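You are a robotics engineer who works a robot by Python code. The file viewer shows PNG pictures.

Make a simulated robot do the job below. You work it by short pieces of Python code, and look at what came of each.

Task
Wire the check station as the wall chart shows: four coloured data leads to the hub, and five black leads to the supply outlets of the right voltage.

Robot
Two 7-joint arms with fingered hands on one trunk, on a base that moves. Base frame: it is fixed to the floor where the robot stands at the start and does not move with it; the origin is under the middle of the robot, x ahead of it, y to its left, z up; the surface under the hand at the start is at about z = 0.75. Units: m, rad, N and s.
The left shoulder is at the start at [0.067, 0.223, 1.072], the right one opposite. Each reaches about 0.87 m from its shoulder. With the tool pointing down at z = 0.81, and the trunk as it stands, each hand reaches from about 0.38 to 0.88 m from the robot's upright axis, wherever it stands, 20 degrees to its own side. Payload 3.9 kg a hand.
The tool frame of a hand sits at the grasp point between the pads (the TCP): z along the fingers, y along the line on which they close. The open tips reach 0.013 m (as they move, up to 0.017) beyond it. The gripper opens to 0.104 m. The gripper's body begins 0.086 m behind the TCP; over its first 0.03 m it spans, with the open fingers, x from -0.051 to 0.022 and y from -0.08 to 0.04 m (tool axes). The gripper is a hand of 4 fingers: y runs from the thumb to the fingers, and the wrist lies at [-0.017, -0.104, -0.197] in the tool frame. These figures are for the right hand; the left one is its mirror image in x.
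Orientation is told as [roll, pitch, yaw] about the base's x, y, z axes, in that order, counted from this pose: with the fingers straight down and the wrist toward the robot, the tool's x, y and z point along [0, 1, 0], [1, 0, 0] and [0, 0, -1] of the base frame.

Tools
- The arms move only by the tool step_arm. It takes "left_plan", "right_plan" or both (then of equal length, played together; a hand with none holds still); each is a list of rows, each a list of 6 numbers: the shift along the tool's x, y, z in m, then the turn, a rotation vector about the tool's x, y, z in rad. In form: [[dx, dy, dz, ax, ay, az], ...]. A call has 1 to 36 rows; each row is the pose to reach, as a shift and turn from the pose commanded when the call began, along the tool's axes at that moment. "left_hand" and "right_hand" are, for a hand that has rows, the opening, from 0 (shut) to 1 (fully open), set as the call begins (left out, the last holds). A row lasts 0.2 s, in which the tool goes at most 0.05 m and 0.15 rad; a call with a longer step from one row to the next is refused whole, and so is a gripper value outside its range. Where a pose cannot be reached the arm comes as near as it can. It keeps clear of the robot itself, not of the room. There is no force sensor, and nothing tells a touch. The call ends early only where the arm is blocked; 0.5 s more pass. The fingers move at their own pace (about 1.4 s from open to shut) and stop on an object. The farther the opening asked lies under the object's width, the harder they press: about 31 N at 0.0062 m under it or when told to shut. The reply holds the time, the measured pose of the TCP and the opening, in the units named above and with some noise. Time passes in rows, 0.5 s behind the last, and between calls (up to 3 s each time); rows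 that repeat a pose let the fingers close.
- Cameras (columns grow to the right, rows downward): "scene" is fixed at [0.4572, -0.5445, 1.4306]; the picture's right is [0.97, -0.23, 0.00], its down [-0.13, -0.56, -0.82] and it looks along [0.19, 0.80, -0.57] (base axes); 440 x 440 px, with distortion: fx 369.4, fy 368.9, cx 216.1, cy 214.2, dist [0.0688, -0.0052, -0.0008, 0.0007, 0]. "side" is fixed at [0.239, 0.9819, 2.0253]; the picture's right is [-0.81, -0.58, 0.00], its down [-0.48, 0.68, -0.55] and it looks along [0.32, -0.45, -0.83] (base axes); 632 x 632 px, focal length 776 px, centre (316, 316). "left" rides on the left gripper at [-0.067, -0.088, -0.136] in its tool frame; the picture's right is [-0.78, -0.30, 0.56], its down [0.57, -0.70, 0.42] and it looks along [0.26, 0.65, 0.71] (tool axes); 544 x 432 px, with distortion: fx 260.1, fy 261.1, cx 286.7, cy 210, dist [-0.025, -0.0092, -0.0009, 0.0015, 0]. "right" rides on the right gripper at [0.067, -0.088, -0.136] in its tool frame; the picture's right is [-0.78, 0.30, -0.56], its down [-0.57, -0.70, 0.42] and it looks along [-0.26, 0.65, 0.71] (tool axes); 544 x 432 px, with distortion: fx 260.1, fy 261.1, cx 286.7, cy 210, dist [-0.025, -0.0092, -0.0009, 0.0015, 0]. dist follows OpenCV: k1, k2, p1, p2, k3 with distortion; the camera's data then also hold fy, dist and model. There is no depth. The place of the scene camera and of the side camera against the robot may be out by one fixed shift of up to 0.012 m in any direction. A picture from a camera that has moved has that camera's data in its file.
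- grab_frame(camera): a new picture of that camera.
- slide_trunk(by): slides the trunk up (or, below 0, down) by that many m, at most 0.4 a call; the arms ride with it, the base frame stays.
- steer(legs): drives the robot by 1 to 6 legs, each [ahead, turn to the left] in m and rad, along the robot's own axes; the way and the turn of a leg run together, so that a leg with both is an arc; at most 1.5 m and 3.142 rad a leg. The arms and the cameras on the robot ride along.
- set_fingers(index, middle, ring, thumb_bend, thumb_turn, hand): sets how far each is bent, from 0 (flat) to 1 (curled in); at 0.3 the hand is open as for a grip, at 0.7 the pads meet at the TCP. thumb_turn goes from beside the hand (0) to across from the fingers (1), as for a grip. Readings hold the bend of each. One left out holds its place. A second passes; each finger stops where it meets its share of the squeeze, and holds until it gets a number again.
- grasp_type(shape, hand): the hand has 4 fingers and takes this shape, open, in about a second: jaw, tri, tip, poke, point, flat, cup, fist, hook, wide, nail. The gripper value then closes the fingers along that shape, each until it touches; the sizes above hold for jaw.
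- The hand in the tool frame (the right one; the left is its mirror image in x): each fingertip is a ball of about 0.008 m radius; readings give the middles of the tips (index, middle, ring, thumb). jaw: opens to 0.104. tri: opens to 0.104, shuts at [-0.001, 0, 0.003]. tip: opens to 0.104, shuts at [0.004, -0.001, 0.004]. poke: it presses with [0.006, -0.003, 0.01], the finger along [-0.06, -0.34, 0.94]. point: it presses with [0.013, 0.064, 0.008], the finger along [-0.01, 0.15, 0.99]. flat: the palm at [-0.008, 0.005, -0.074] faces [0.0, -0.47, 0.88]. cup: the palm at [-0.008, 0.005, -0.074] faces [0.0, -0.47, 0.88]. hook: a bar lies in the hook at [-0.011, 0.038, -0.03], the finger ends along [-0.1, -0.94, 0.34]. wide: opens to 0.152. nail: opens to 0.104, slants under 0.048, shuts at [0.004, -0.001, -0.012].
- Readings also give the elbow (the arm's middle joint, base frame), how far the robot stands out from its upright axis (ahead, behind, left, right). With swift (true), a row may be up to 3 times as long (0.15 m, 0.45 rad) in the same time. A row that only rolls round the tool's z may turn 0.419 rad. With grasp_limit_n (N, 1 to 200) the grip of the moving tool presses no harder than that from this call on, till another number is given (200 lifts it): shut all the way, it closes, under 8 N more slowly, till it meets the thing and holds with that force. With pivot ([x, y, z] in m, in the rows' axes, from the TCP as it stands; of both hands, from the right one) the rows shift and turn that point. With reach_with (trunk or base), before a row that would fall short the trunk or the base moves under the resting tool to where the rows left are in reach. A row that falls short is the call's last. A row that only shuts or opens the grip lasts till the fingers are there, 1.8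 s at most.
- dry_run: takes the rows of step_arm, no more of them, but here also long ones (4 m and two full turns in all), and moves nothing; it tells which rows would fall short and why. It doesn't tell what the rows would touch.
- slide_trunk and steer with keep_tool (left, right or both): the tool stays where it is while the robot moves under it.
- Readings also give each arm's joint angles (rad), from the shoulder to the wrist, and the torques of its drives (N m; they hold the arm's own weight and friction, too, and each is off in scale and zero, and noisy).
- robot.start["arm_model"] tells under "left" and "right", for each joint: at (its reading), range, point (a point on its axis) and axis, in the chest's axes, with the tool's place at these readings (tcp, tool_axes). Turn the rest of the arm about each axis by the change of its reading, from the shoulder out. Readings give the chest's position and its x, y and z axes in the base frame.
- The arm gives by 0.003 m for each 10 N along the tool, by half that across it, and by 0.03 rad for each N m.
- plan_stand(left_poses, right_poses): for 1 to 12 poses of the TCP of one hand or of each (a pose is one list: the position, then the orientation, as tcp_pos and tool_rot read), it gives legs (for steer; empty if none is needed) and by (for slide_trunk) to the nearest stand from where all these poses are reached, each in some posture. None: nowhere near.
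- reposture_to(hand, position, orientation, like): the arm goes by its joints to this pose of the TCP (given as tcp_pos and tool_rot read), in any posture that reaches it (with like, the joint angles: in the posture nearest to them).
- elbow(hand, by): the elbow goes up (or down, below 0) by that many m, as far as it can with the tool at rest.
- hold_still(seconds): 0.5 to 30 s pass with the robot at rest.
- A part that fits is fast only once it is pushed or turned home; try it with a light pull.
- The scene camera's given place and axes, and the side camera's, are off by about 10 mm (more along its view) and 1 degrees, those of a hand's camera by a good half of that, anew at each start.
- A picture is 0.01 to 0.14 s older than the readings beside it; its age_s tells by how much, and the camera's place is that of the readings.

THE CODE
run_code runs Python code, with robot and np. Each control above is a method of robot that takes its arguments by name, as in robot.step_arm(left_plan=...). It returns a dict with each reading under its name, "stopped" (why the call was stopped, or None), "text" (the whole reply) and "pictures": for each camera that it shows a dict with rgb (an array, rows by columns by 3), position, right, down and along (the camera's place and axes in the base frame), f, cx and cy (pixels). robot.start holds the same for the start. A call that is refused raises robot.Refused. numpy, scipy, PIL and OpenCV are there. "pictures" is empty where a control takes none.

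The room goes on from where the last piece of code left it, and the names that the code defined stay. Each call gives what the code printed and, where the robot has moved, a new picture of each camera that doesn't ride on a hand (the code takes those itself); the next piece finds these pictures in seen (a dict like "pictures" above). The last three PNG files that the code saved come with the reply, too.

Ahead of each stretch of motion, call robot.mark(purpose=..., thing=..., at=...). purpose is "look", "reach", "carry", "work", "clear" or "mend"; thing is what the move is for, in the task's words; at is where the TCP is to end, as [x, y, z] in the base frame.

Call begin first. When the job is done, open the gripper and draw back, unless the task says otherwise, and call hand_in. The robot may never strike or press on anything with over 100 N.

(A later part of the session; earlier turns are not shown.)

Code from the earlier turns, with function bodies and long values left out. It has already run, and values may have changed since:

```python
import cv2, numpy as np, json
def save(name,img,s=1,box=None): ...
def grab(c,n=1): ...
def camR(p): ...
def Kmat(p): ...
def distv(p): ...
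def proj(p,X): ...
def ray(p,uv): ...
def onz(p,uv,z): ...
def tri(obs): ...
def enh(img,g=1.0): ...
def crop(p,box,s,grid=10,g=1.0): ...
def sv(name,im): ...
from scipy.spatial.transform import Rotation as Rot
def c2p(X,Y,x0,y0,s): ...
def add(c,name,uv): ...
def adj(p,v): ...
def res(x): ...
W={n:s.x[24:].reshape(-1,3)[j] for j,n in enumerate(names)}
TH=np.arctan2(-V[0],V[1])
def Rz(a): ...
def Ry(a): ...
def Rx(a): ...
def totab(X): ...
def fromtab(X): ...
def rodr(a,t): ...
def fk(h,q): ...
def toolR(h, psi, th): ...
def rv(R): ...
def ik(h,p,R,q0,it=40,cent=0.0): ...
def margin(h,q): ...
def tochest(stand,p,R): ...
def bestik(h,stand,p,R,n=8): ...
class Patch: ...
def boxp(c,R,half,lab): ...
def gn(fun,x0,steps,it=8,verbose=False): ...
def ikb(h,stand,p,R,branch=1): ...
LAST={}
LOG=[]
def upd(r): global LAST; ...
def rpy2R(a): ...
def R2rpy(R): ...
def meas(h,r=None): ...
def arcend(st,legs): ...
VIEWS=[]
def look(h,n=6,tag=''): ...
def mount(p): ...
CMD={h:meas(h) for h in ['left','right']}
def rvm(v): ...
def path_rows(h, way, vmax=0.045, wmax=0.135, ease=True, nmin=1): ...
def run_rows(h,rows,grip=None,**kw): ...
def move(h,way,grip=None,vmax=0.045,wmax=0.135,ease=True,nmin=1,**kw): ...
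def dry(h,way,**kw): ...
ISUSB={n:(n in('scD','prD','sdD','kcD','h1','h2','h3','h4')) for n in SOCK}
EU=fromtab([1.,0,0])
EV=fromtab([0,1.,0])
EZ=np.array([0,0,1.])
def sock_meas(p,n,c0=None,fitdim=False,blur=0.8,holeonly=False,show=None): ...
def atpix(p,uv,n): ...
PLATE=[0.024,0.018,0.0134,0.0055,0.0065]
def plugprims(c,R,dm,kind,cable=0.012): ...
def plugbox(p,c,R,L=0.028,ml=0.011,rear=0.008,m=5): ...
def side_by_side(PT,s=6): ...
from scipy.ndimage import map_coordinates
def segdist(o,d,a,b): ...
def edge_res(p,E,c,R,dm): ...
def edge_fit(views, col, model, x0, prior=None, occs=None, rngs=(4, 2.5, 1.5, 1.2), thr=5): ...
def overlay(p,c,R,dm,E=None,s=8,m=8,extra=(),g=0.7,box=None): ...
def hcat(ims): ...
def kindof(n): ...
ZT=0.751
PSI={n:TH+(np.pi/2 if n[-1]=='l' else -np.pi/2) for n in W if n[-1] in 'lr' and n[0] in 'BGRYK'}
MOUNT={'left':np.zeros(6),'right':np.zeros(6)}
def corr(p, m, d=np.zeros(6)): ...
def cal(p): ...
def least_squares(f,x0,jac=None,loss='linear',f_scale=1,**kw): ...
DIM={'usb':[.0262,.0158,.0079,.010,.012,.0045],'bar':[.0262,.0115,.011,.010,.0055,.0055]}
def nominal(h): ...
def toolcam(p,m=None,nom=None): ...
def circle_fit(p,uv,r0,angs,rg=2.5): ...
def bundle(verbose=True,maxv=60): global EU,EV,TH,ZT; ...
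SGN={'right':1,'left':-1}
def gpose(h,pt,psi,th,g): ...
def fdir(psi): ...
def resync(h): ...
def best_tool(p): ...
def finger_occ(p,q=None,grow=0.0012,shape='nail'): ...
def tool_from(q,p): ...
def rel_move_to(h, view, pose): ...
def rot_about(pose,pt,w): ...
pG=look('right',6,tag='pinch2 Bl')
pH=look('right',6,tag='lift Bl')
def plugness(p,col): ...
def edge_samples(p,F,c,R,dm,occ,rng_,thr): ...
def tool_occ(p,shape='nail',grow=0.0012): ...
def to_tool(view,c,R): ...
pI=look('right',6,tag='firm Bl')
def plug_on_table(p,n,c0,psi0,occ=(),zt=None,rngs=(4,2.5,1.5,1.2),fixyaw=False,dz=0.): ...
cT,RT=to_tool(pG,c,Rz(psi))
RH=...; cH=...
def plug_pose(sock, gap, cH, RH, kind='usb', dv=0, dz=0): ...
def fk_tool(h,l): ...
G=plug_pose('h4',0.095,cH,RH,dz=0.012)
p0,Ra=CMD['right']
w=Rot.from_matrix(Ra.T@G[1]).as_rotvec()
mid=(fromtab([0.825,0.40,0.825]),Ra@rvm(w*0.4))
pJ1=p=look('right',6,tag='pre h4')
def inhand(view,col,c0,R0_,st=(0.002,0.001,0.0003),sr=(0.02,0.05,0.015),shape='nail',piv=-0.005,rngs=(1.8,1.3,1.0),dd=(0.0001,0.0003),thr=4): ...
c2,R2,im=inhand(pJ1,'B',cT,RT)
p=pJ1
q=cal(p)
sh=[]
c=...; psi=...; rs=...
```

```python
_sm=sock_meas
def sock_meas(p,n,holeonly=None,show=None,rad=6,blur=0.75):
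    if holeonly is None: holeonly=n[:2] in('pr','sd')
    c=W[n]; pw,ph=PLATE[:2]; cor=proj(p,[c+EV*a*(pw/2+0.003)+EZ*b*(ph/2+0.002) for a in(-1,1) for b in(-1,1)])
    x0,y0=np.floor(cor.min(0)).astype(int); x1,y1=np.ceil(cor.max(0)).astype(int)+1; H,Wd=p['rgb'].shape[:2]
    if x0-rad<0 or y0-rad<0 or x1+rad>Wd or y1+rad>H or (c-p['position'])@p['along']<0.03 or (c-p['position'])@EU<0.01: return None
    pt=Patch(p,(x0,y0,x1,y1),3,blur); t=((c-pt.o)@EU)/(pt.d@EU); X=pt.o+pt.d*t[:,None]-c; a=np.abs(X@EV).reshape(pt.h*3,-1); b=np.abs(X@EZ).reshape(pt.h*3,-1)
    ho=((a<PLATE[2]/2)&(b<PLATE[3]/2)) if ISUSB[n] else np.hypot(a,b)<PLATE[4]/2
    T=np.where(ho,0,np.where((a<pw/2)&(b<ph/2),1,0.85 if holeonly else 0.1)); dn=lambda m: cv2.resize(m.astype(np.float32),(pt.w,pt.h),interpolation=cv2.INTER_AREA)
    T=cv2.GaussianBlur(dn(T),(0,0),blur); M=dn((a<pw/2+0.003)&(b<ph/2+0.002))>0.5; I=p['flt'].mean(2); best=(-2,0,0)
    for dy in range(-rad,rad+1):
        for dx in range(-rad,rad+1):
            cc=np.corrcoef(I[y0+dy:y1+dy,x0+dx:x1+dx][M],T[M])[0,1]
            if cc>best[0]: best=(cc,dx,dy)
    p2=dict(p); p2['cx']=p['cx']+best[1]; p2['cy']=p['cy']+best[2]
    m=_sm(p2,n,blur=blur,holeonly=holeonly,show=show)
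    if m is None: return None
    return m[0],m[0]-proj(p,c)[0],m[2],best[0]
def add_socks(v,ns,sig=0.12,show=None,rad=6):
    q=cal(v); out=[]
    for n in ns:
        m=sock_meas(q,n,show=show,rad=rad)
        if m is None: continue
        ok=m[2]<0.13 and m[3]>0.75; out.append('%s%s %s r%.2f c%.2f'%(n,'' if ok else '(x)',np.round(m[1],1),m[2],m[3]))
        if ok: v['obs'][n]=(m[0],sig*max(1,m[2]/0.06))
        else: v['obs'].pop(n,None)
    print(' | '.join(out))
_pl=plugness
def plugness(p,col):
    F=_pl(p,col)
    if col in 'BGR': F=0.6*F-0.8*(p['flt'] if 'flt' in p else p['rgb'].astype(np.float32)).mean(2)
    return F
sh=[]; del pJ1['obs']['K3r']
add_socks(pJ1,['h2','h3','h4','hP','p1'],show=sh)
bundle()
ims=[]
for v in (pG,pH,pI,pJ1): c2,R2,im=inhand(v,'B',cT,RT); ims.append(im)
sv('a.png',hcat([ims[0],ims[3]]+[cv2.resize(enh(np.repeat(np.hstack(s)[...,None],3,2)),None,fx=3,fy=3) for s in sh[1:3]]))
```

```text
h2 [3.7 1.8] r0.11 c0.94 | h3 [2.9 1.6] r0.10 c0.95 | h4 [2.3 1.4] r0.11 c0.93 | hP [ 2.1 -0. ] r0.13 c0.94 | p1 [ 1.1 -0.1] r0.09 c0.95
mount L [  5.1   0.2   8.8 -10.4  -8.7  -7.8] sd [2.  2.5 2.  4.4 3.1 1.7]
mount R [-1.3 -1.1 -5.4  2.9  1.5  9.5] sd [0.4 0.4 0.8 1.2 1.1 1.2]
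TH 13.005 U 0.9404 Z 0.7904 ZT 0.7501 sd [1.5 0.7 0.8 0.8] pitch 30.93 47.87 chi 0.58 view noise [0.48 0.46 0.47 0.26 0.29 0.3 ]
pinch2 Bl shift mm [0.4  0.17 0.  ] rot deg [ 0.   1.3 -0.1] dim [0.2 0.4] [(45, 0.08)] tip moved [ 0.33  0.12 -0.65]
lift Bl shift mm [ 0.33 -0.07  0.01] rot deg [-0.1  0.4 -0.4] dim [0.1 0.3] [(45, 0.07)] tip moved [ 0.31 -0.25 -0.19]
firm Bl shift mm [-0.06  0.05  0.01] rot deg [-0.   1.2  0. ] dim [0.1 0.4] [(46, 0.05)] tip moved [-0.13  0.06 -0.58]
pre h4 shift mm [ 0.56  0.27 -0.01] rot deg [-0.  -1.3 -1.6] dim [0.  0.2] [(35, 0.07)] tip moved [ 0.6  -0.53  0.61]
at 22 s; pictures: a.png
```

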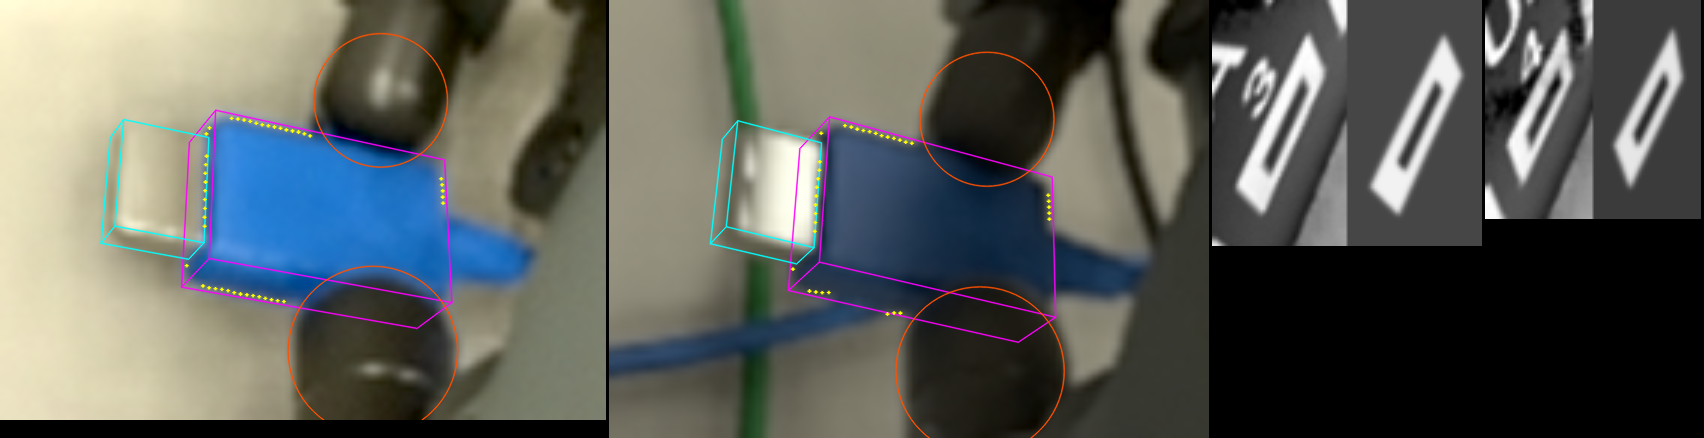

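```python
for l in LOG:
    fp,fR=fk_tool('right',l); tm,tRm=meas('right',l); print(l['clock'],np.round(totab(tm-fp)*1e3,1),np.round(totab(rv(tRm@fR.T))*1e3,1))
print()
for v in VIEWS:
    if 'log' in v:
        tp,tR=best_tool(v); fp,fR=fk_tool('right',v['log']); print(v['tag'],'cam-fk',np.round(totab(tp-fp)*1e3,1),np.round(totab(rv(tR@fR.T))*1e3,1))
c,psi,E,rs=plug_on_table(cal(pG),'Bl',W['Bl'],PSI['Bl']+0.06,finger_occ(pG)); print(rs,np.degrees(psi-TH))
cT,RT=to_tool(pG,c,Rz(psi))
for v in (pG,pI,pJ1): cH,RH,im=inhand(v,'B',cT,RT)
print(np.round((pJ1['tips'][[0,3]]-cH)@RH*1e3,1))
```

```text
0.0 [ 0.4 -1.6  0.5] [-0.2  0.4 -1.5]
6.9 [ 1.  -0.3  0.5] [ 0.2 -0.2 -1.5]
7.8 [-1.6 -1.7  0.3] [ 0.9 -1.4 -0.8]
10.9 [ 0.2 -0.6 -0.2] [-2.1  1.  -1.8]
12.2 [-0.4  0.8  0.1] [-0.6  1.8  0.9]
13.5 [0.2 0.6 0.3] [1.4 2.3 2. ]
15.0 [0.2 0.6 0.1] [ 2.6 -2.   2.9]
15.9 [-0.1  0.6  0.8] [1.3 2.8 1.2]
16.6 [ 0.6  0.1 -1.2] [ 0.7  1.  -1.3]
17.7 [ 0.  -0.8  0.3] [ 0.4  2.3 -0.5]
18.9 [ 0.1 -0.4  0.8] [-1.5 -0.1 -0.8]
22.2 [0.2 0.6 0.5] [0.4 0.3 1.6]

standA nail cam-fk [-0.1 -0.3  0.9] [ 0.3 -0.8 -1.3]
above Bl cam-fk [-0.6 -0.7  0.5] [ 0.2  1.3 -0.3]
pre Bl cam-fk [-0.2  0.4  0.1] [0.5 0.7 1.7]
down Bl cam-fk [-0.3  0.8  0.5] [-0.2  0.3  0.4]
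pinch Bl cam-fk [-0.3  0.8  0.3] [-0.3  0.   0.3]
down2 Bl cam-fk [-0.4  0.7  0.1] [-0.2  0.6  0.7]
pinch2 Bl cam-fk [0.3 0.1 0.2] [ 0.3  0.2 -0.7]
lift Bl cam-fk [ 0.1 -0.2 -0.4] [-0.9  0.4  0.1]
pre h4 cam-fk [-0.2  0.1 -0.2] [ 1.1 -1.2  1.5]
(45, 0.07, [0.4, 0.5]) 98.44332860251443
pinch2 Bl shift mm [-0.02 -0.08  0.02] rot deg [ 0.   1.  -0.1] dim [0.1 0.3] [(45, 0.07)] tip moved [-0.08 -0.12 -0.49]
firm Bl shift mm [-0.48 -0.2   0.02] rot deg [-0.   0.9  0. ] dim [-0.   0.3] [(46, 0.06)] tip moved [-0.53 -0.18 -0.43]
pre h4 shift mm [0.13 0.01 0.  ] rot deg [-0.  -1.7 -1.4] dim [-0.   0.1] [(35, 0.06)] tip moved [ 0.2  -0.69  0.84]
[[ -5.6 -13.6   3.5]
 [ -5.1  15.4   3. ]]
at 22 s; pictures: none, as the robot has not moved
```

```python
REF={}
def setref(h,view):
    tp,tR=best_tool(view); fp,fR=fk_tool(h,view['log']); REF[h]=(tp-fp,rvm(0.5*rv(tR@fR.T)))
_look=look
def look(h,n=6,tag=''):
    p=_look(h,n,tag); p['obs']={}; p['log']=LOG[-1]; return p
def est(h):
    fp,fR=fk_tool(h,LAST); return fp+REF[h][0],REF[h][1]@fR
def goto_rel(h,pose):
    tp,tR=est(h); return (CMD[h][0]+pose[0]-tp,pose[1]@tR.T@CMD[h][1])
def plug_state(h,sock,cH,RH,kind='usb'):
    tp,tR=est(h); c=tp+tR@cH; R=tR@RH; dm=DIM[kind]; tip=c+R[:,0]*(dm[0]/2+dm[3]); e=totab(tip-W[sock])
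    ang=np.degrees(Rot.from_matrix(Rz(-TH)@R).as_euler('xyz'))
    print('   tip in mm: depth %.1f lat %.2f up %.2f | gap %.1f | roll,pitch,yaw'%(*(e*1e3),(dm[3]-e[0])*1e3),np.round(ang,1),'tq',LAST[h+'_joint torques'])
    return e
def force(h,l0,l1):
    # rough tip force on the hand from the change of the drive torques, table axes
    p,R,ax,pt=fk(h,np.array(l1[h+'_joint angles'])); J=np.cross(ax,p-pt); dt=np.array(l1[h+'_joint torques'])-np.array(l0[h+'_joint torques'])
    w=1/np.array([.4,.4,.35,.3,.1,.1,.08]); F=-np.linalg.lstsq(J*w[:,None],dt*w,rcond=None)[0]
    return np.round(totab(np.array(l1['chest axes']).T@F),1)
RH=RT@rvm(np.radians([0,-1.2,-1.3])); cH=cH
setref('right',pJ1)
robot.mark(purpose='carry',thing='left plug of the blue data lead to hub socket 4',at=[float(v) for v in plug_pose('h4',0,cH,RH)[0]])
G=goto_rel('right',plug_pose('h4',0.0125,cH,RH))
r=move('right',[G],vmax=0.02); e=plug_state('right','h4',cH,RH); l0=LAST
pK=look('right',4,tag='at h4'); c3,R3,im=inhand(pK,'B',cT,RT)
sv('a.png',crop(pK,(130,130,400,400),3,20,0.7))
```

```text
right rows 6 t 23.8 tab [0.9058 0.204  0.7833] err mm [0.4 1.6 0.3] rot err [ 0.008 -0.002 -0.001] w 0.0098 margin 0.31 chest z 1.0744
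   tip in mm: depth -1.6 lat 2.08 up 0.69 | gap 11.1 | roll,pitch,yaw [ 0.4 -0.1 -0.3] tq [10.76, 11.33, 8.09, -1.79, 0.09, 0.57, 0.06]
at h4 shift mm [-0.7  0.  -0. ] rot deg [-0.1 -1.5 -0.2] dim [-0.6  0. ] [(36, 0.06)] tip moved [-0.63 -0.1   0.75]
at 24 s; pictures: scene, side, a.png
```

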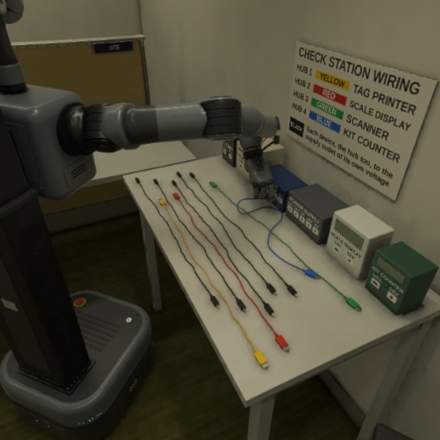

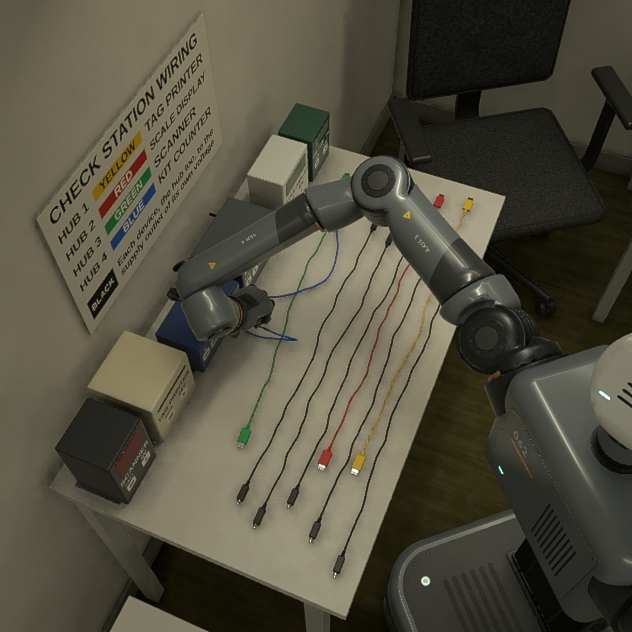

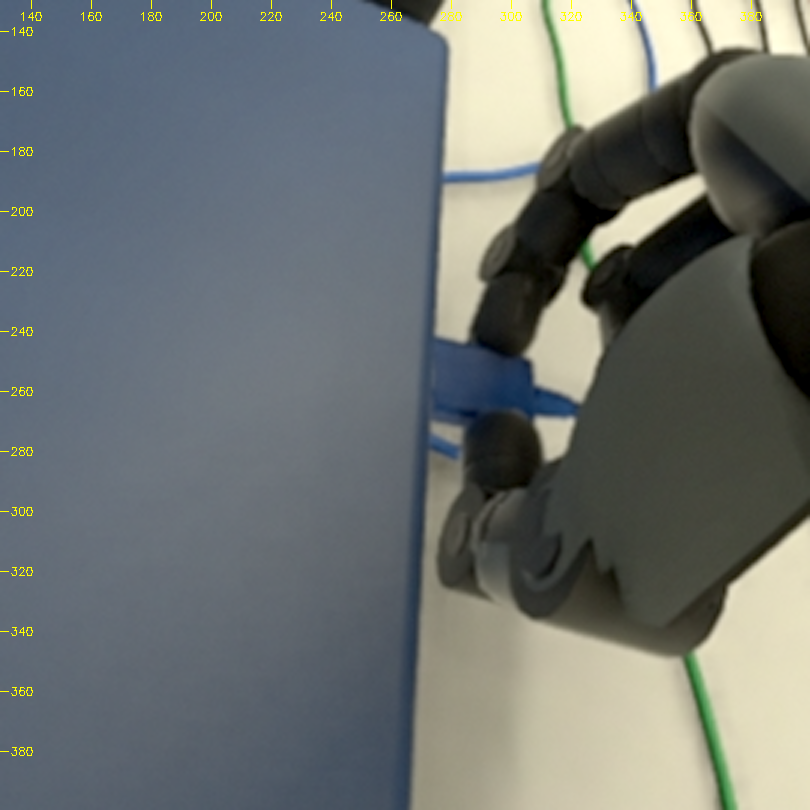

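```python
G=goto_rel('right',plug_pose('h4',0.0110,cH,RH))
r=move('right',[G],nmin=2); e=plug_state('right','h4',cH,RH); print(force('right',l0,LAST))
if max(abs(e[1]),abs(e[2]))<0.0007:
    l0=LAST
    robot.mark(purpose='work',thing='press the blue data lead into hub socket 4',at=[float(v) for v in plug_pose('h4',0,cH,RH)[0]])
    G=(CMD['right'][0]+EU*(0.0035-e[0])-0.5*(EV*e[1]+EZ*e[2]),CMD['right'][1])
    r=move('right',[G],vmax=0.0018,ease=False); e=plug_state('right','h4',cH,RH); print(force('right',l0,LAST),r['right_fingertips'])
    pL=look('right',4,tag='in h4')
    sv('a.png',hcat([crop(v,(255,215,335,295),7,10,0.6) for v in (pK,pL)]))
```

```text
right rows 2 t 24.6 tab [0.9049 0.2001 0.7818] err mm [-0.6  0.  -0.6] rot err [ 0.007 -0.001  0.004] w 0.0097 margin 0.31 chest z 1.0744
   tip in mm: depth -2.5 lat -0.04 up 0.06 | gap 12.0 | roll,pitch,yaw [-0.1  0.1  0.4] tq [9.76, 10.75, 7.43, -2.24, 0.17, 0.52, 0.03]
[0.2 0.6 2.2]
right rows 4 t 25.9 tab [0.911  0.2013 0.7822] err mm [-0.5  1.2 -0.2] rot err [ 0.007 -0.001  0.004] w 0.0097 margin 0.31 chest z 1.0744
   tip in mm: depth 2.6 lat -0.04 up 0.01 | gap 6.9 | roll,pitch,yaw [-0.   0.   0.3] tq [10.61, 11.21, 7.82, -2.62, -0.09, 0.22, 0.06]
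[-1.8 -0.3 -0.5] [[0.0081, 0.0099, -0.0109], [-0.0105, -0.0024, -0.0572], [-0.0301, -0.0038, -0.064], [0.0, -0.0179, -0.0127]]
at 26 s; pictures: scene, side, a.png
```

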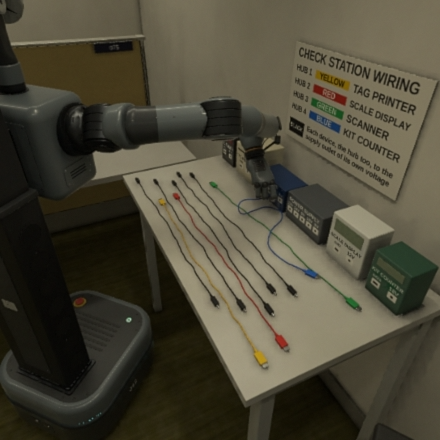

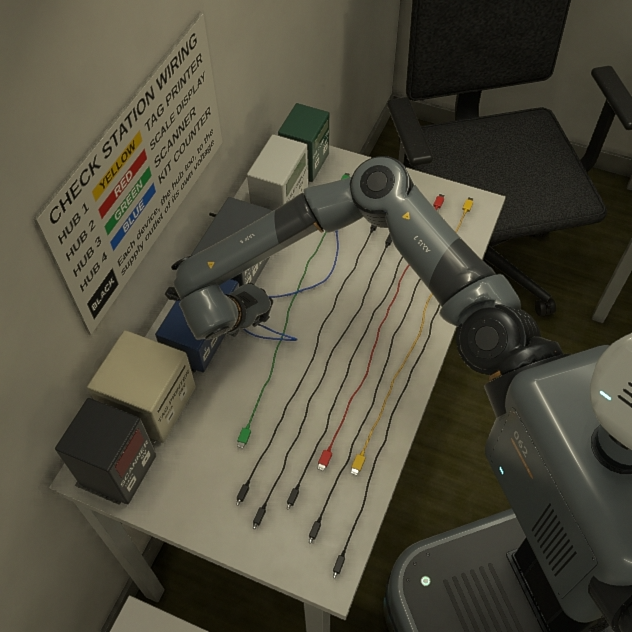

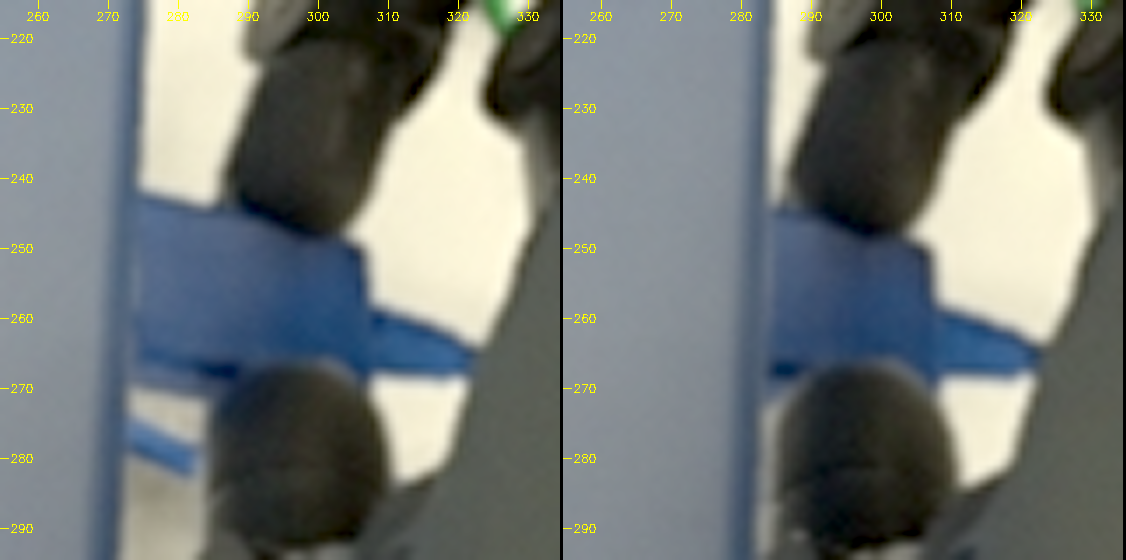

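```python
G=(CMD['right'][0]+EU*0.0075,CMD['right'][1])
r=move('right',[G],vmax=0.002,ease=False); e=plug_state('right','h4',cH,RH); print(force('right',l0,LAST),r['right_fingertips'])
pM=look('right',4,tag='home h4')
sv('a.png',hcat([crop(v,(255,215,335,295),7,10,0.6) for v in (pL,pM)]))
sv('b.png',crop(grab('scene',8),(235,160,305,220),10,10,0.7))
```

```text
right rows 4 t 26.9 tab [0.9157 0.2032 0.7827] err mm [-3.3  3.2  0.3] rot err [ 0.008 -0.001  0.002] w 0.009 margin 0.31 chest z 1.075
   tip in mm: depth 8.8 lat 1.29 up 0.65 | gap 0.7 | roll,pitch,yaw [-0.1  0.1  0.4] tq [12.28, 10.8, 8.86, -3.52, -0.99, -0.57, 0.2]
[-7.  -0.7 -0.4] [[0.0081, 0.0099, -0.0109], [-0.0105, -0.0024, -0.0572], [-0.0301, -0.0038, -0.064], [-0.0013, -0.0173, -0.013]]
at 27 s; pictures: scene, side, a.png, b.png
```

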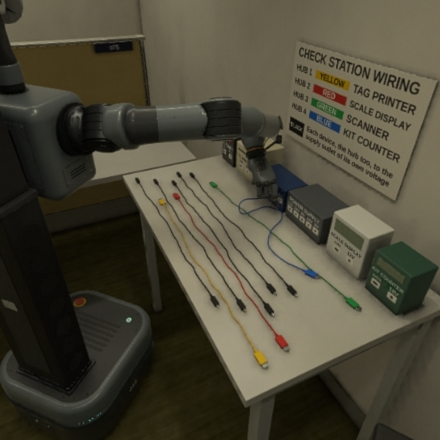

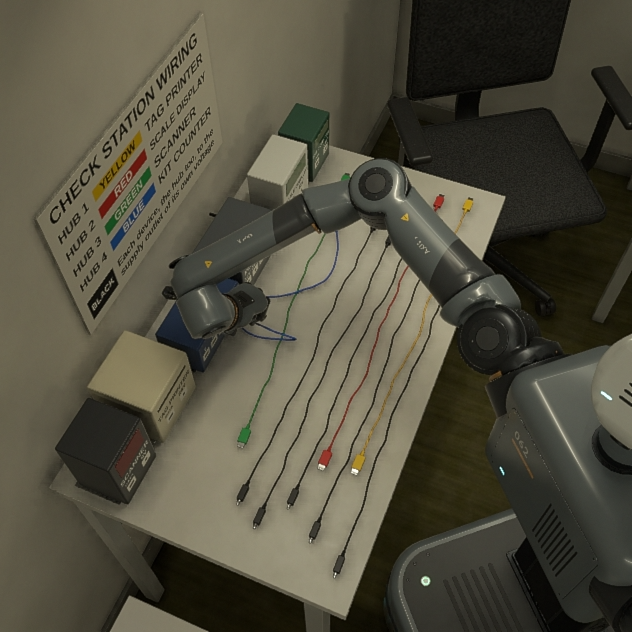

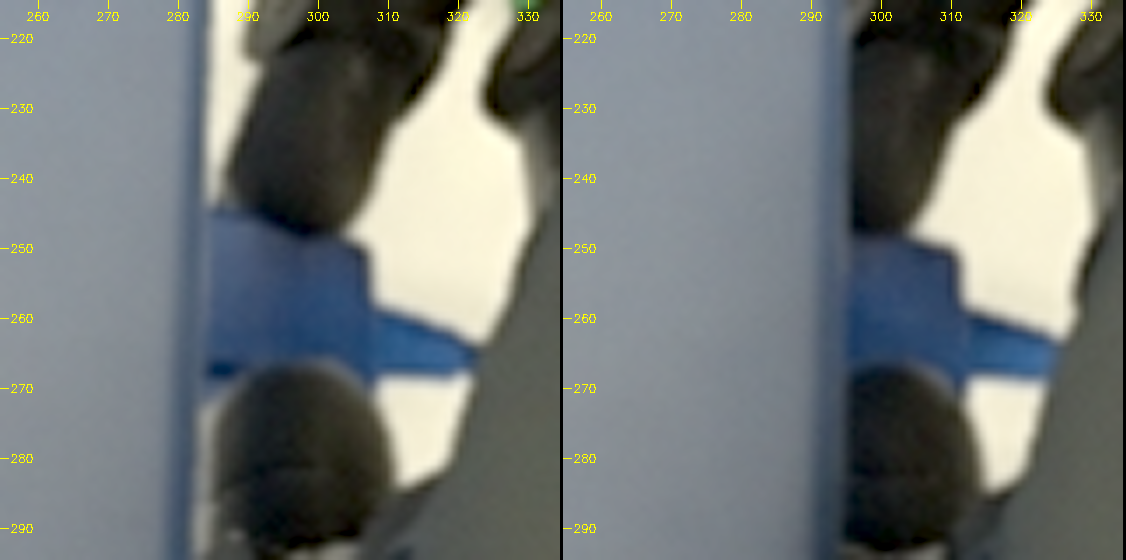

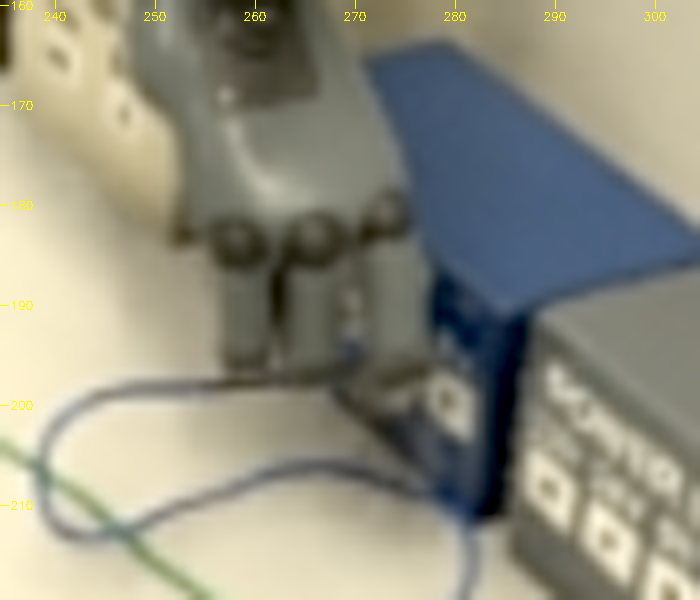

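```python
def fkcam(v):
    h=v['hand']; fp,fR=fk_tool(h,v['log']); tp,tR=fp+REF[h][0],REF[h][1]@fR; tc=toolcam(v); q=dict(tc); q['position']=tp+tR@tc['position']; q['right'],q['down'],q['along']=camR(tc)@tR.T; return q
def rear_gap(v,sock,col,verbose=True):
    # find the plug's rear top edge in the picture, taking the plug to be in line with the socket
    q=fkcam(v); dm=DIM[kindof(col)]; F=plugness(v,col); s=SGN[v['hand']]; gs=np.arange(-0.006,0.014,0.0001); sc=np.zeros(len(gs))
    ys=-s*(np.linspace(0.0035,0.0062,4) if dm[4]>0.008 else np.linspace(0.0028,0.0042,3))
    for y in ys:
        X=W[sock]+EV*y+EZ*(dm[2]/2-0.0004)-EU*(dm[0]+gs)[:,None]
        a=proj(q,X+EU*0.0003); b=proj(q,X-EU*0.0003)
        sc+=map_coordinates(F,a.T[::-1],order=3,prefilter=False)-map_coordinates(F,b.T[::-1],order=3,prefilter=False)
    g=gs[sc.argmax()]
    if verbose: print('   ',v['tag'],'gap from the rear edge %.1f mm (edge %.0f)'%(g*1e3,sc.max()/len(ys)))
    return g
for v in (pK,pL,pM): rear_gap(v,'h4','B')
# length of the metal shell from the table views
for v,n in ((pG,'B'),):
    q=cal(v); F=v['flt'].mean(2); xs=np.arange(0.010,0.027,0.0005)
    print([int(np.mean([map_coordinates(F,proj(q,c+Rz(psi)@[x,y,0.00225]).T[::-1],order=1)[0] for y in(-0.003,0,0.003)])) for x in xs]); print(np.round(xs*1e3-13.6,1))
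```

```text
at h4 gap from the rear edge 11.6 mm (edge 18)
    in h4 gap from the rear edge 7.4 mm (edge 21)
    home h4 gap from the rear edge 4.6 mm (edge 22)
[49, 50, 51, 51, 50, 47, 40, 40, 44, 51, 53, 53, 52, 52, 55, 57, 60, 62, 64, 65, 68, 70, 72, 73, 75, 73, 67, 58, 55, 60, 63, 64, 65, 67]
[-3.6 -3.1 -2.6 -2.1 -1.6 -1.1 -0.6 -0.1  0.4  0.9  1.4  1.9  2.4  2.9
  3.4  3.9  4.4  4.9  5.4  5.9  6.4  6.9  7.4  7.9  8.4  8.9  9.4  9.9
 10.4 10.9 11.4 11.9 12.4 12.9]
at 27 s; pictures: none, as the robot has not moved
```

```python
G=(CMD['right'][0]+EU*0.004-EV*0.001-EZ*0.0004,CMD['right'][1])
r=move('right',[G],vmax=0.002,ease=False); e=plug_state('right','h4',cH,RH); print(force('right',l0,LAST),r['right_fingertips'])
pN=look('right',4,tag='home2 h4'); rear_gap(pN,'h4','B')
sv('a.png',hcat([crop(v,(255,215,335,295),7,10,0.6) for v in (pM,pN)]))
```

```text
right rows 3 t 27.8 tab [0.9201 0.2013 0.7815] err mm [-2.9  2.2 -0.5] rot err [ 0.008 -0.001  0.007] w 0.009 margin 0.31 chest z 1.075
   tip in mm: depth 12.7 lat 0.81 up 0.34 | gap -3.2 | roll,pitch,yaw [-0.1  0.1  0.5] tq [12.22, 11.87, 8.16, -4.09, -1.35, -0.64, 0.31]
[-8.3  0.8  0. ] [[0.0081, 0.0099, -0.0109], [-0.0105, -0.0024, -0.0572], [-0.0301, -0.0038, -0.064], [-0.0013, -0.0173, -0.013]]
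    home2 h4 gap from the rear edge 3.8 mm (edge 20)
at 28 s; pictures: scene, side, a.png
```

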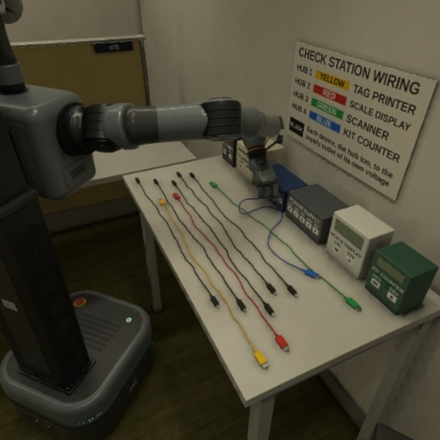

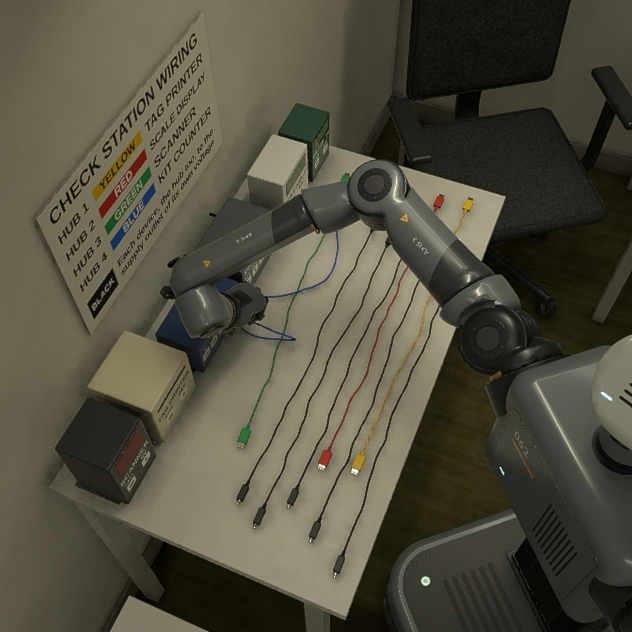

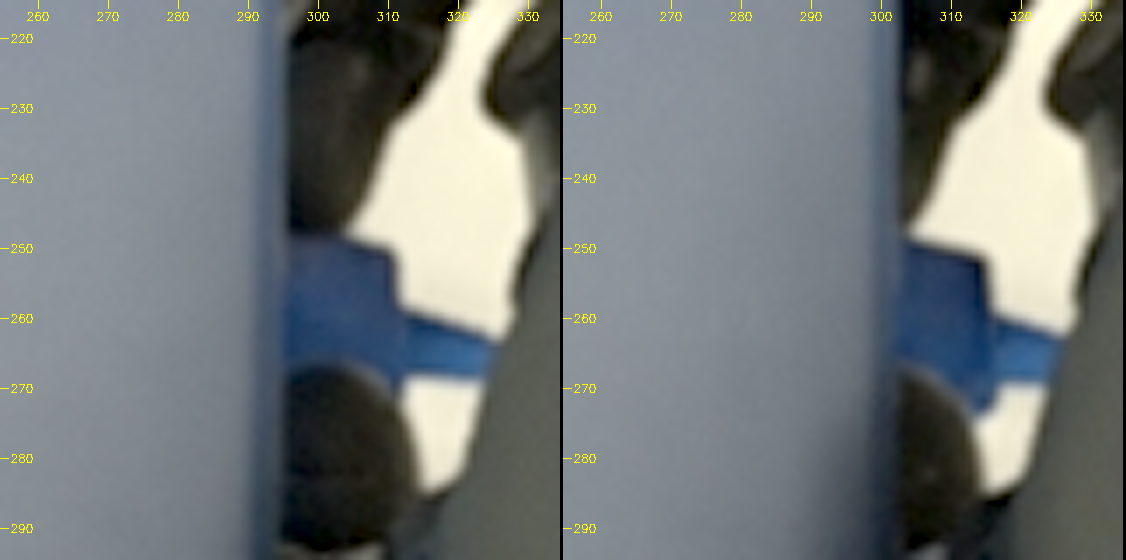

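```python
robot.mark(purpose='work',thing='light pull on the blue data lead in hub socket 4',at=[float(v) for v in CMD['right'][0]-EU*0.0075])
G=(CMD['right'][0]-EU*0.0075+EV*0.001,CMD['right'][1])
r=move('right',[G],vmax=0.003,ease=False); e=plug_state('right','h4',cH,RH); print(force('right',l0,LAST),r['right_fingertips'])
pO=look('right',4,tag='pull h4'); rear_gap(pO,'h4','B')
sv('a.png',hcat([crop(v,(255,215,335,295),7,10,0.6) for v in (pN,pO)]))
```

```text
right rows 3 t 28.8 tab [0.9173 0.2035 0.781 ] err mm [ 1.8  3.4 -1. ] rot err [ 0.009 -0.003  0.007] w 0.0091 margin 0.31 chest z 1.0753
   tip in mm: depth 8.0 lat 1.40 up 0.12 | gap 1.5 | roll,pitch,yaw [-0.  -0.1  0.6] tq [9.18, 11.86, 6.4, -1.47, 0.35, 1.42, 0.03]
[ 3.5  1.7 -1.9] [[0.0081, 0.0099, -0.0109], [-0.0105, -0.0024, -0.0572], [-0.0301, -0.0038, -0.064], [0.0001, -0.0166, -0.0128]]
    pull h4 gap from the rear edge 6.7 mm (edge 22)
at 29 s; pictures: scene, side, a.png
```

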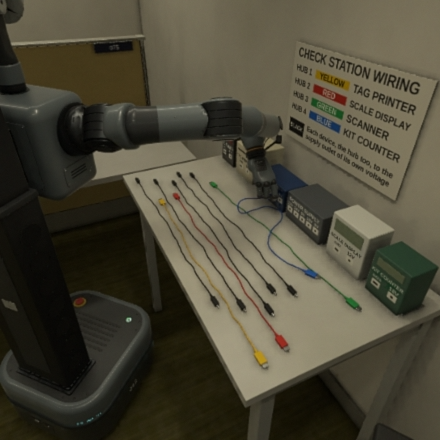

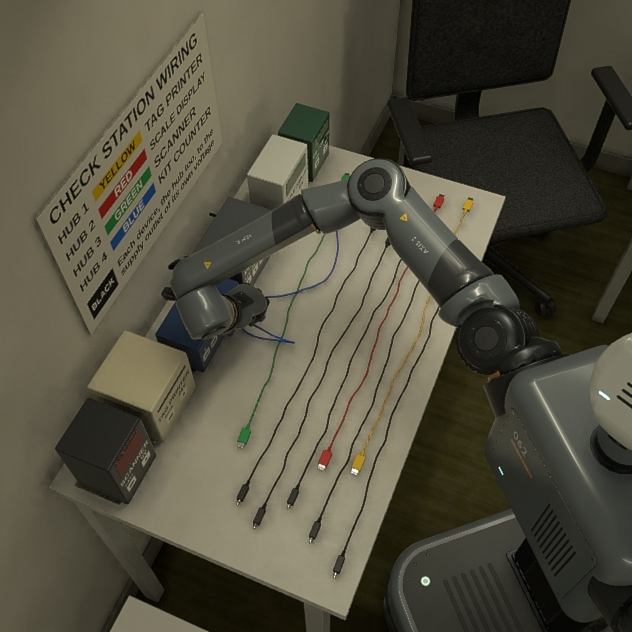

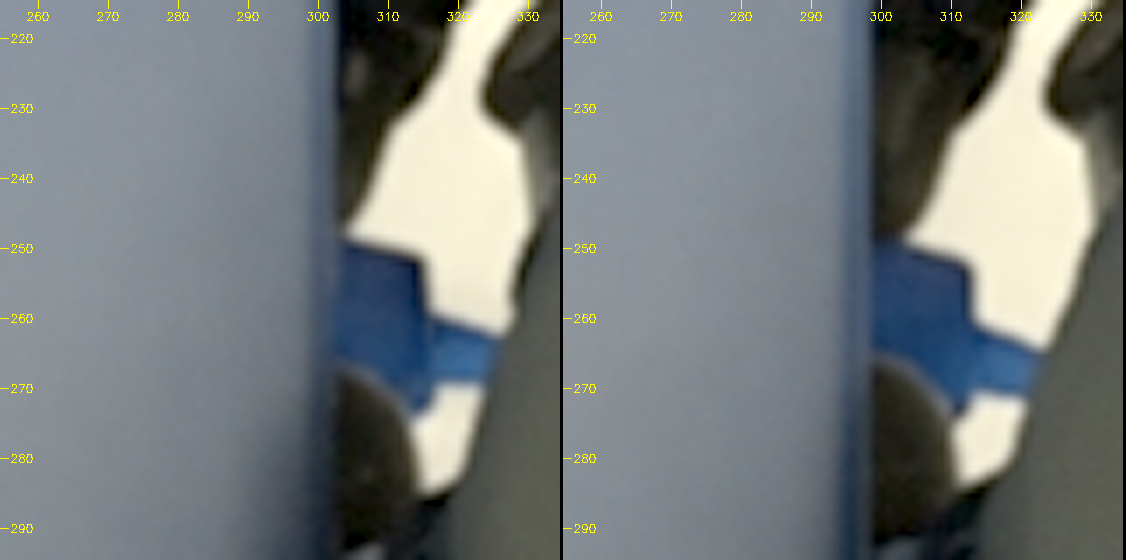

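```python
robot.mark(purpose='work',thing='press the blue data lead home in hub socket 4',at=[float(v) for v in CMD['right'][0]-EU*0.015])
p0,Ra=CMD['right']
r=move('right',[(p0-EU*0.0215-EV*0.001-EZ*0.002,Ra)],grip=0.205,vmax=0.009); e=plug_state('right','h4',cH,RH); l1=LAST; print(r['right_fingertips'])
pP=look('right',6,tag='back h4'); rear_gap(pP,'h4','B')
sv('a.png',crop(pP,(215,205,335,305),7,10,0.6))
sv('b.png',crop(grab('scene',10),(245,170,295,215),14,10,0.7))
```

```text
right rows 4 t 30.1 tab [0.8929 0.1998 0.7799] err mm [-1.1  0.7 -0.1] rot err [ 0.008 -0.002  0.002] w 0.0237 margin 0.32 chest z 1.0753
   tip in mm: depth -16.2 lat -2.24 up -1.70 | gap 25.7 | roll,pitch,yaw [-0.1  0.1  0.3] tq [10.31, 10.19, 7.78, -2.22, 0.24, 0.75, 0.05]
[[0.0088, 0.017, -0.0112], [-0.0109, -0.0041, -0.0494], [-0.0296, -0.0068, -0.0557], [0.0008, -0.022, -0.0129]]
    back h4 gap from the rear edge 3.7 mm (edge 3)
at 30 s; pictures: scene, side, a.png, b.png
```

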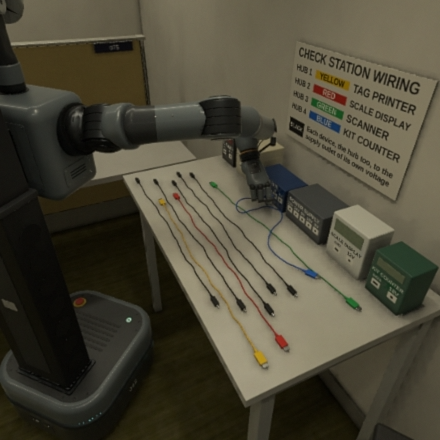

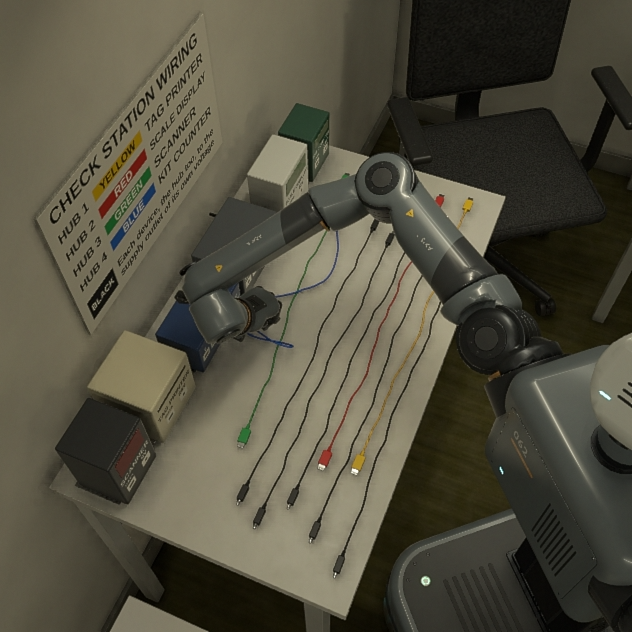

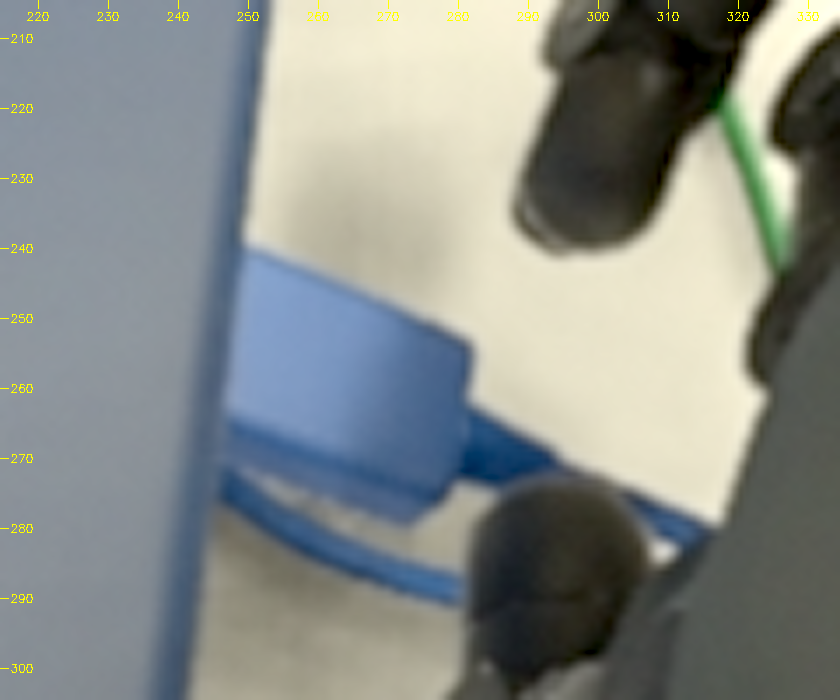

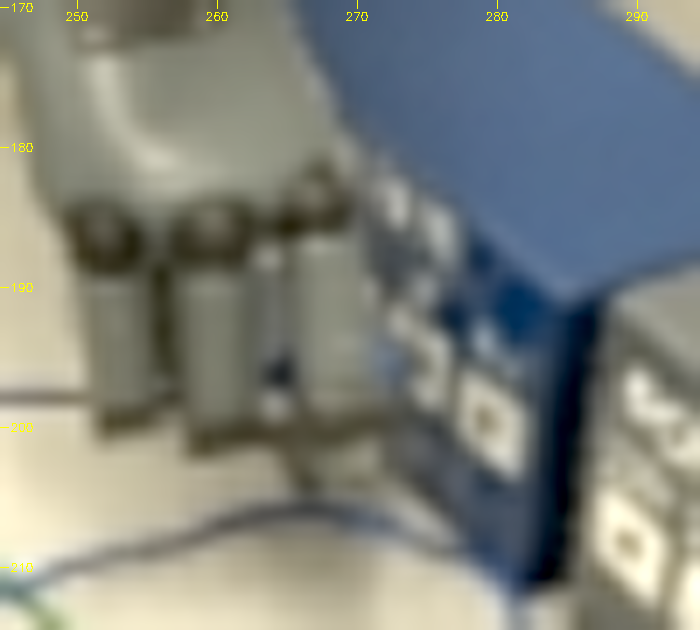

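```python
def plug_in_socket(v,q,sock,col,x0=(0.003,0,0),occ=(),rngs=(5,3,2,1.3,1.2),show=True,sa=0.3):
    # x: gap, pitch, yaw about the socket's mouth, and a small shift
    dm=DIM[kindof(col)]
    def model(x,i):
        R=Rz(TH)@Rz(x[2])@Ry(x[1]); return W[sock]+EV*x[3]+EZ*x[4]-R[:,0]*(x[0]+dm[0]/2),R,dm
    x0=np.r_[x0,0,0]
    x,Es,rs=edge_fit([q],col,model,x0,prior=lambda x:(x-x0)/[0.01,sa/3,sa,0.0004,0.0003],occs=[list(occ)],rngs=rngs,thr=4)
    print('   ',sock,'gap %.1f pitch %.1f yaw %.1f shift'%(x[0]*1e3,np.degrees(x[1]),np.degrees(x[2])),np.round(x[3:]*1e3,1),rs)
    c,R,_=model(x,0); return c,R,overlay(q,c,R,dm,Es[0],6,14)
q=fkcam(pP); tp,tR=est('right')
occ=[(tp+tR@a,tp+tR@b,r_) for a,b,r_ in tool_occ(pP)]+[(W['h4']+EZ*0.046+EU*0.004+EV*0.1,W['h4']+EZ*0.046+EU*0.004-EV*0.1,0.0065)]
c5,R5,im=plug_in_socket(pP,q,'h4','B',(0.004,0,-0.2),occ)
print('tips rel socket',np.round(totab(tp+pP['tips'][[0,3]]@tR.T-W['h4'])*1e3,1),'rear centre',np.round(totab(c5-R5[:,0]*0.0136-W['h4'])*1e3,1))
sv('a.png',im)
```

```text
h4 gap 6.1 pitch 2.2 yaw -11.2 shift [-0.1  0.7] [(52, 0.08)]
tips rel socket [[-46.3 -22.9   2.4]
 [-42.9  16.8   2.2]] rear centre [-32.7   6.3   2. ]
at 30 s; pictures: a.png
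```

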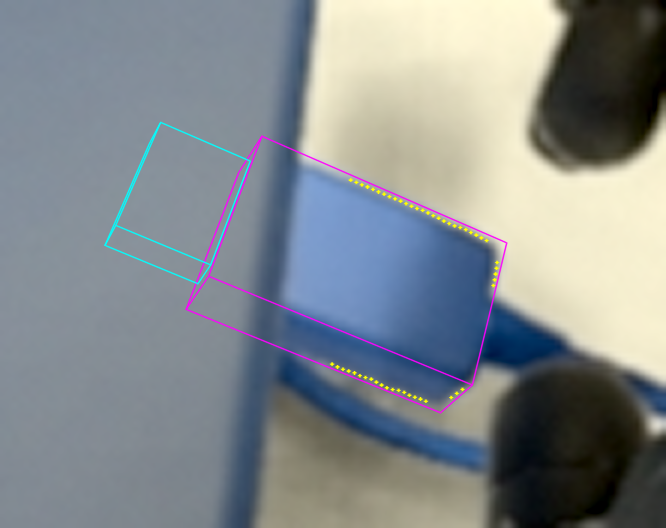

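```python
p0,Ra=CMD['right']
r=move('right',[(p0+EU*0.003+EV*0.0035-EZ*0.0012,Ra)],grip=0.065,nmin=3); print(r['right_fingertips'],force('right',l1,LAST)); l1=LAST
def tips_rel(h,sock):
    tp,tR=est(h); T=totab(tp+np.array(LAST[h+'_fingertips'])[[0,3]]@tR.T-W[sock]); print('    tips rel socket',np.round(T*1e3,1).tolist()); return T
tips_rel('right','h4')
pQ=look('right',6,tag='fork h4')
sv('a.png',crop(pQ,(215,205,335,305),7,10,0.6))
```

```text
right rows 3 t 31.2 tab [0.8975 0.203  0.7771] err mm [ 0.5  0.4 -1.7] rot err [ 0.006 -0.001  0.005] w 0.0088 margin 0.32 chest z 1.0753
[[0.0081, 0.0083, -0.0122], [-0.0113, -0.0031, -0.0458], [-0.0304, -0.0071, -0.0546], [0.0006, -0.0139, -0.0144]] [-0.2  0.4  0.4]
    tips rel socket [[-40.8, -10.7, 2.1], [-41.9, 12.8, 2.8]]
at 31 s; pictures: scene, side, a.png
```

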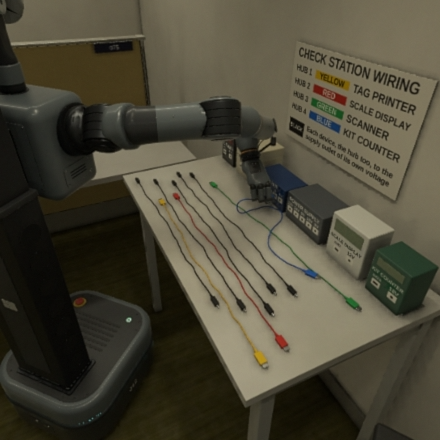

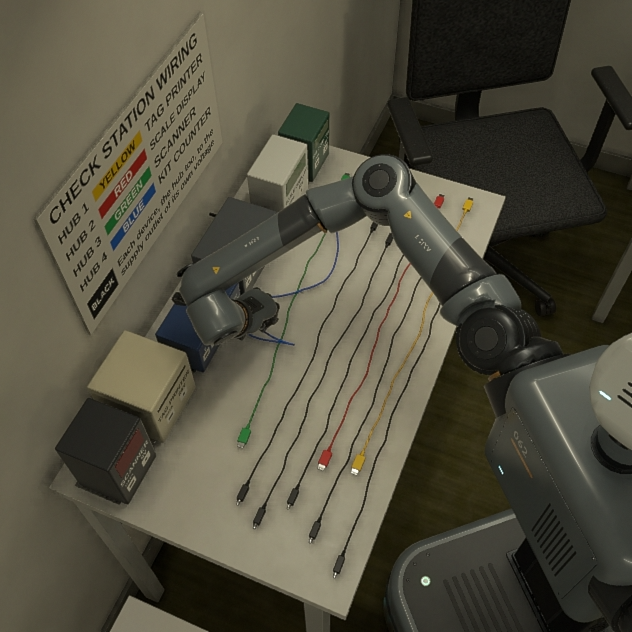

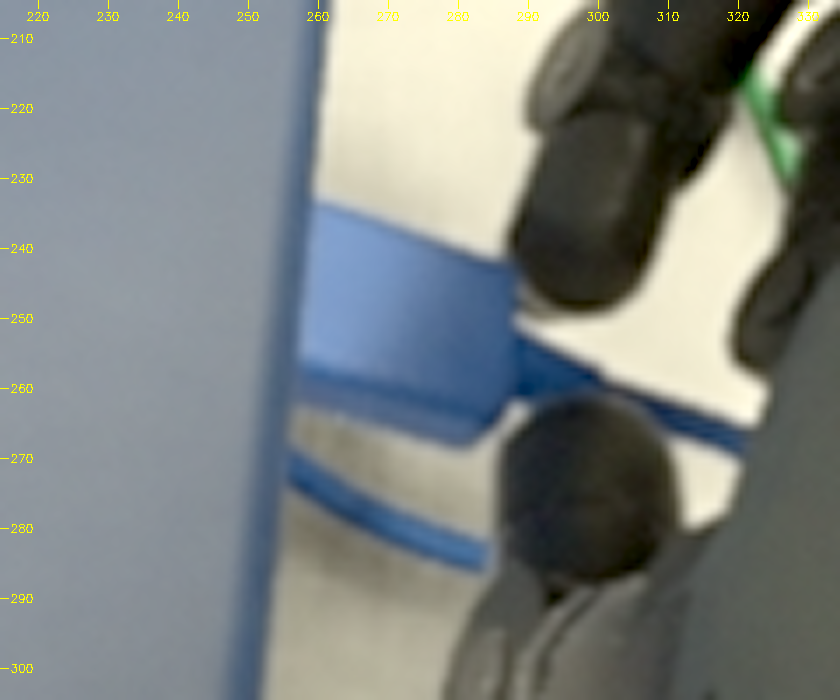

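```python
def readcam(v):
    # camera pose from the readings (which include the arm's give), calibrated
    return corr(v,MOUNT[v['hand']])
p0,Ra=CMD['right']
r=move('right',[(p0+EU*0.010-EV*0.0015-EZ*0.001,Ra)],vmax=0.0025,ease=False); print(r['right_fingertips'],force('right',l1,LAST))
tips_rel('right','h4')
pR=look('right',6,tag='fork2 h4')
sv('a.png',hcat([crop(v,(245,215,335,295),7,10,0.6) for v in (pQ,pR)]))
```

```text
right rows 5 t 32.5 tab [0.9014 0.2044 0.7787] err mm [-5.6  3.3  0.9] rot err [0.006 0.002 0.006] w 0.008 margin 0.32 chest z 1.075
[[0.0085, 0.0107, -0.0114], [-0.0113, -0.0031, -0.0458], [-0.0304, -0.0071, -0.0546], [-0.0023, -0.0133, -0.0128]] [-8.4  2.2  0.1]
    tips rel socket [[-33.4, -12.3, 0.3], [-37.1, 13.8, -0.3]]
at 33 s; pictures: scene, side, a.png
```

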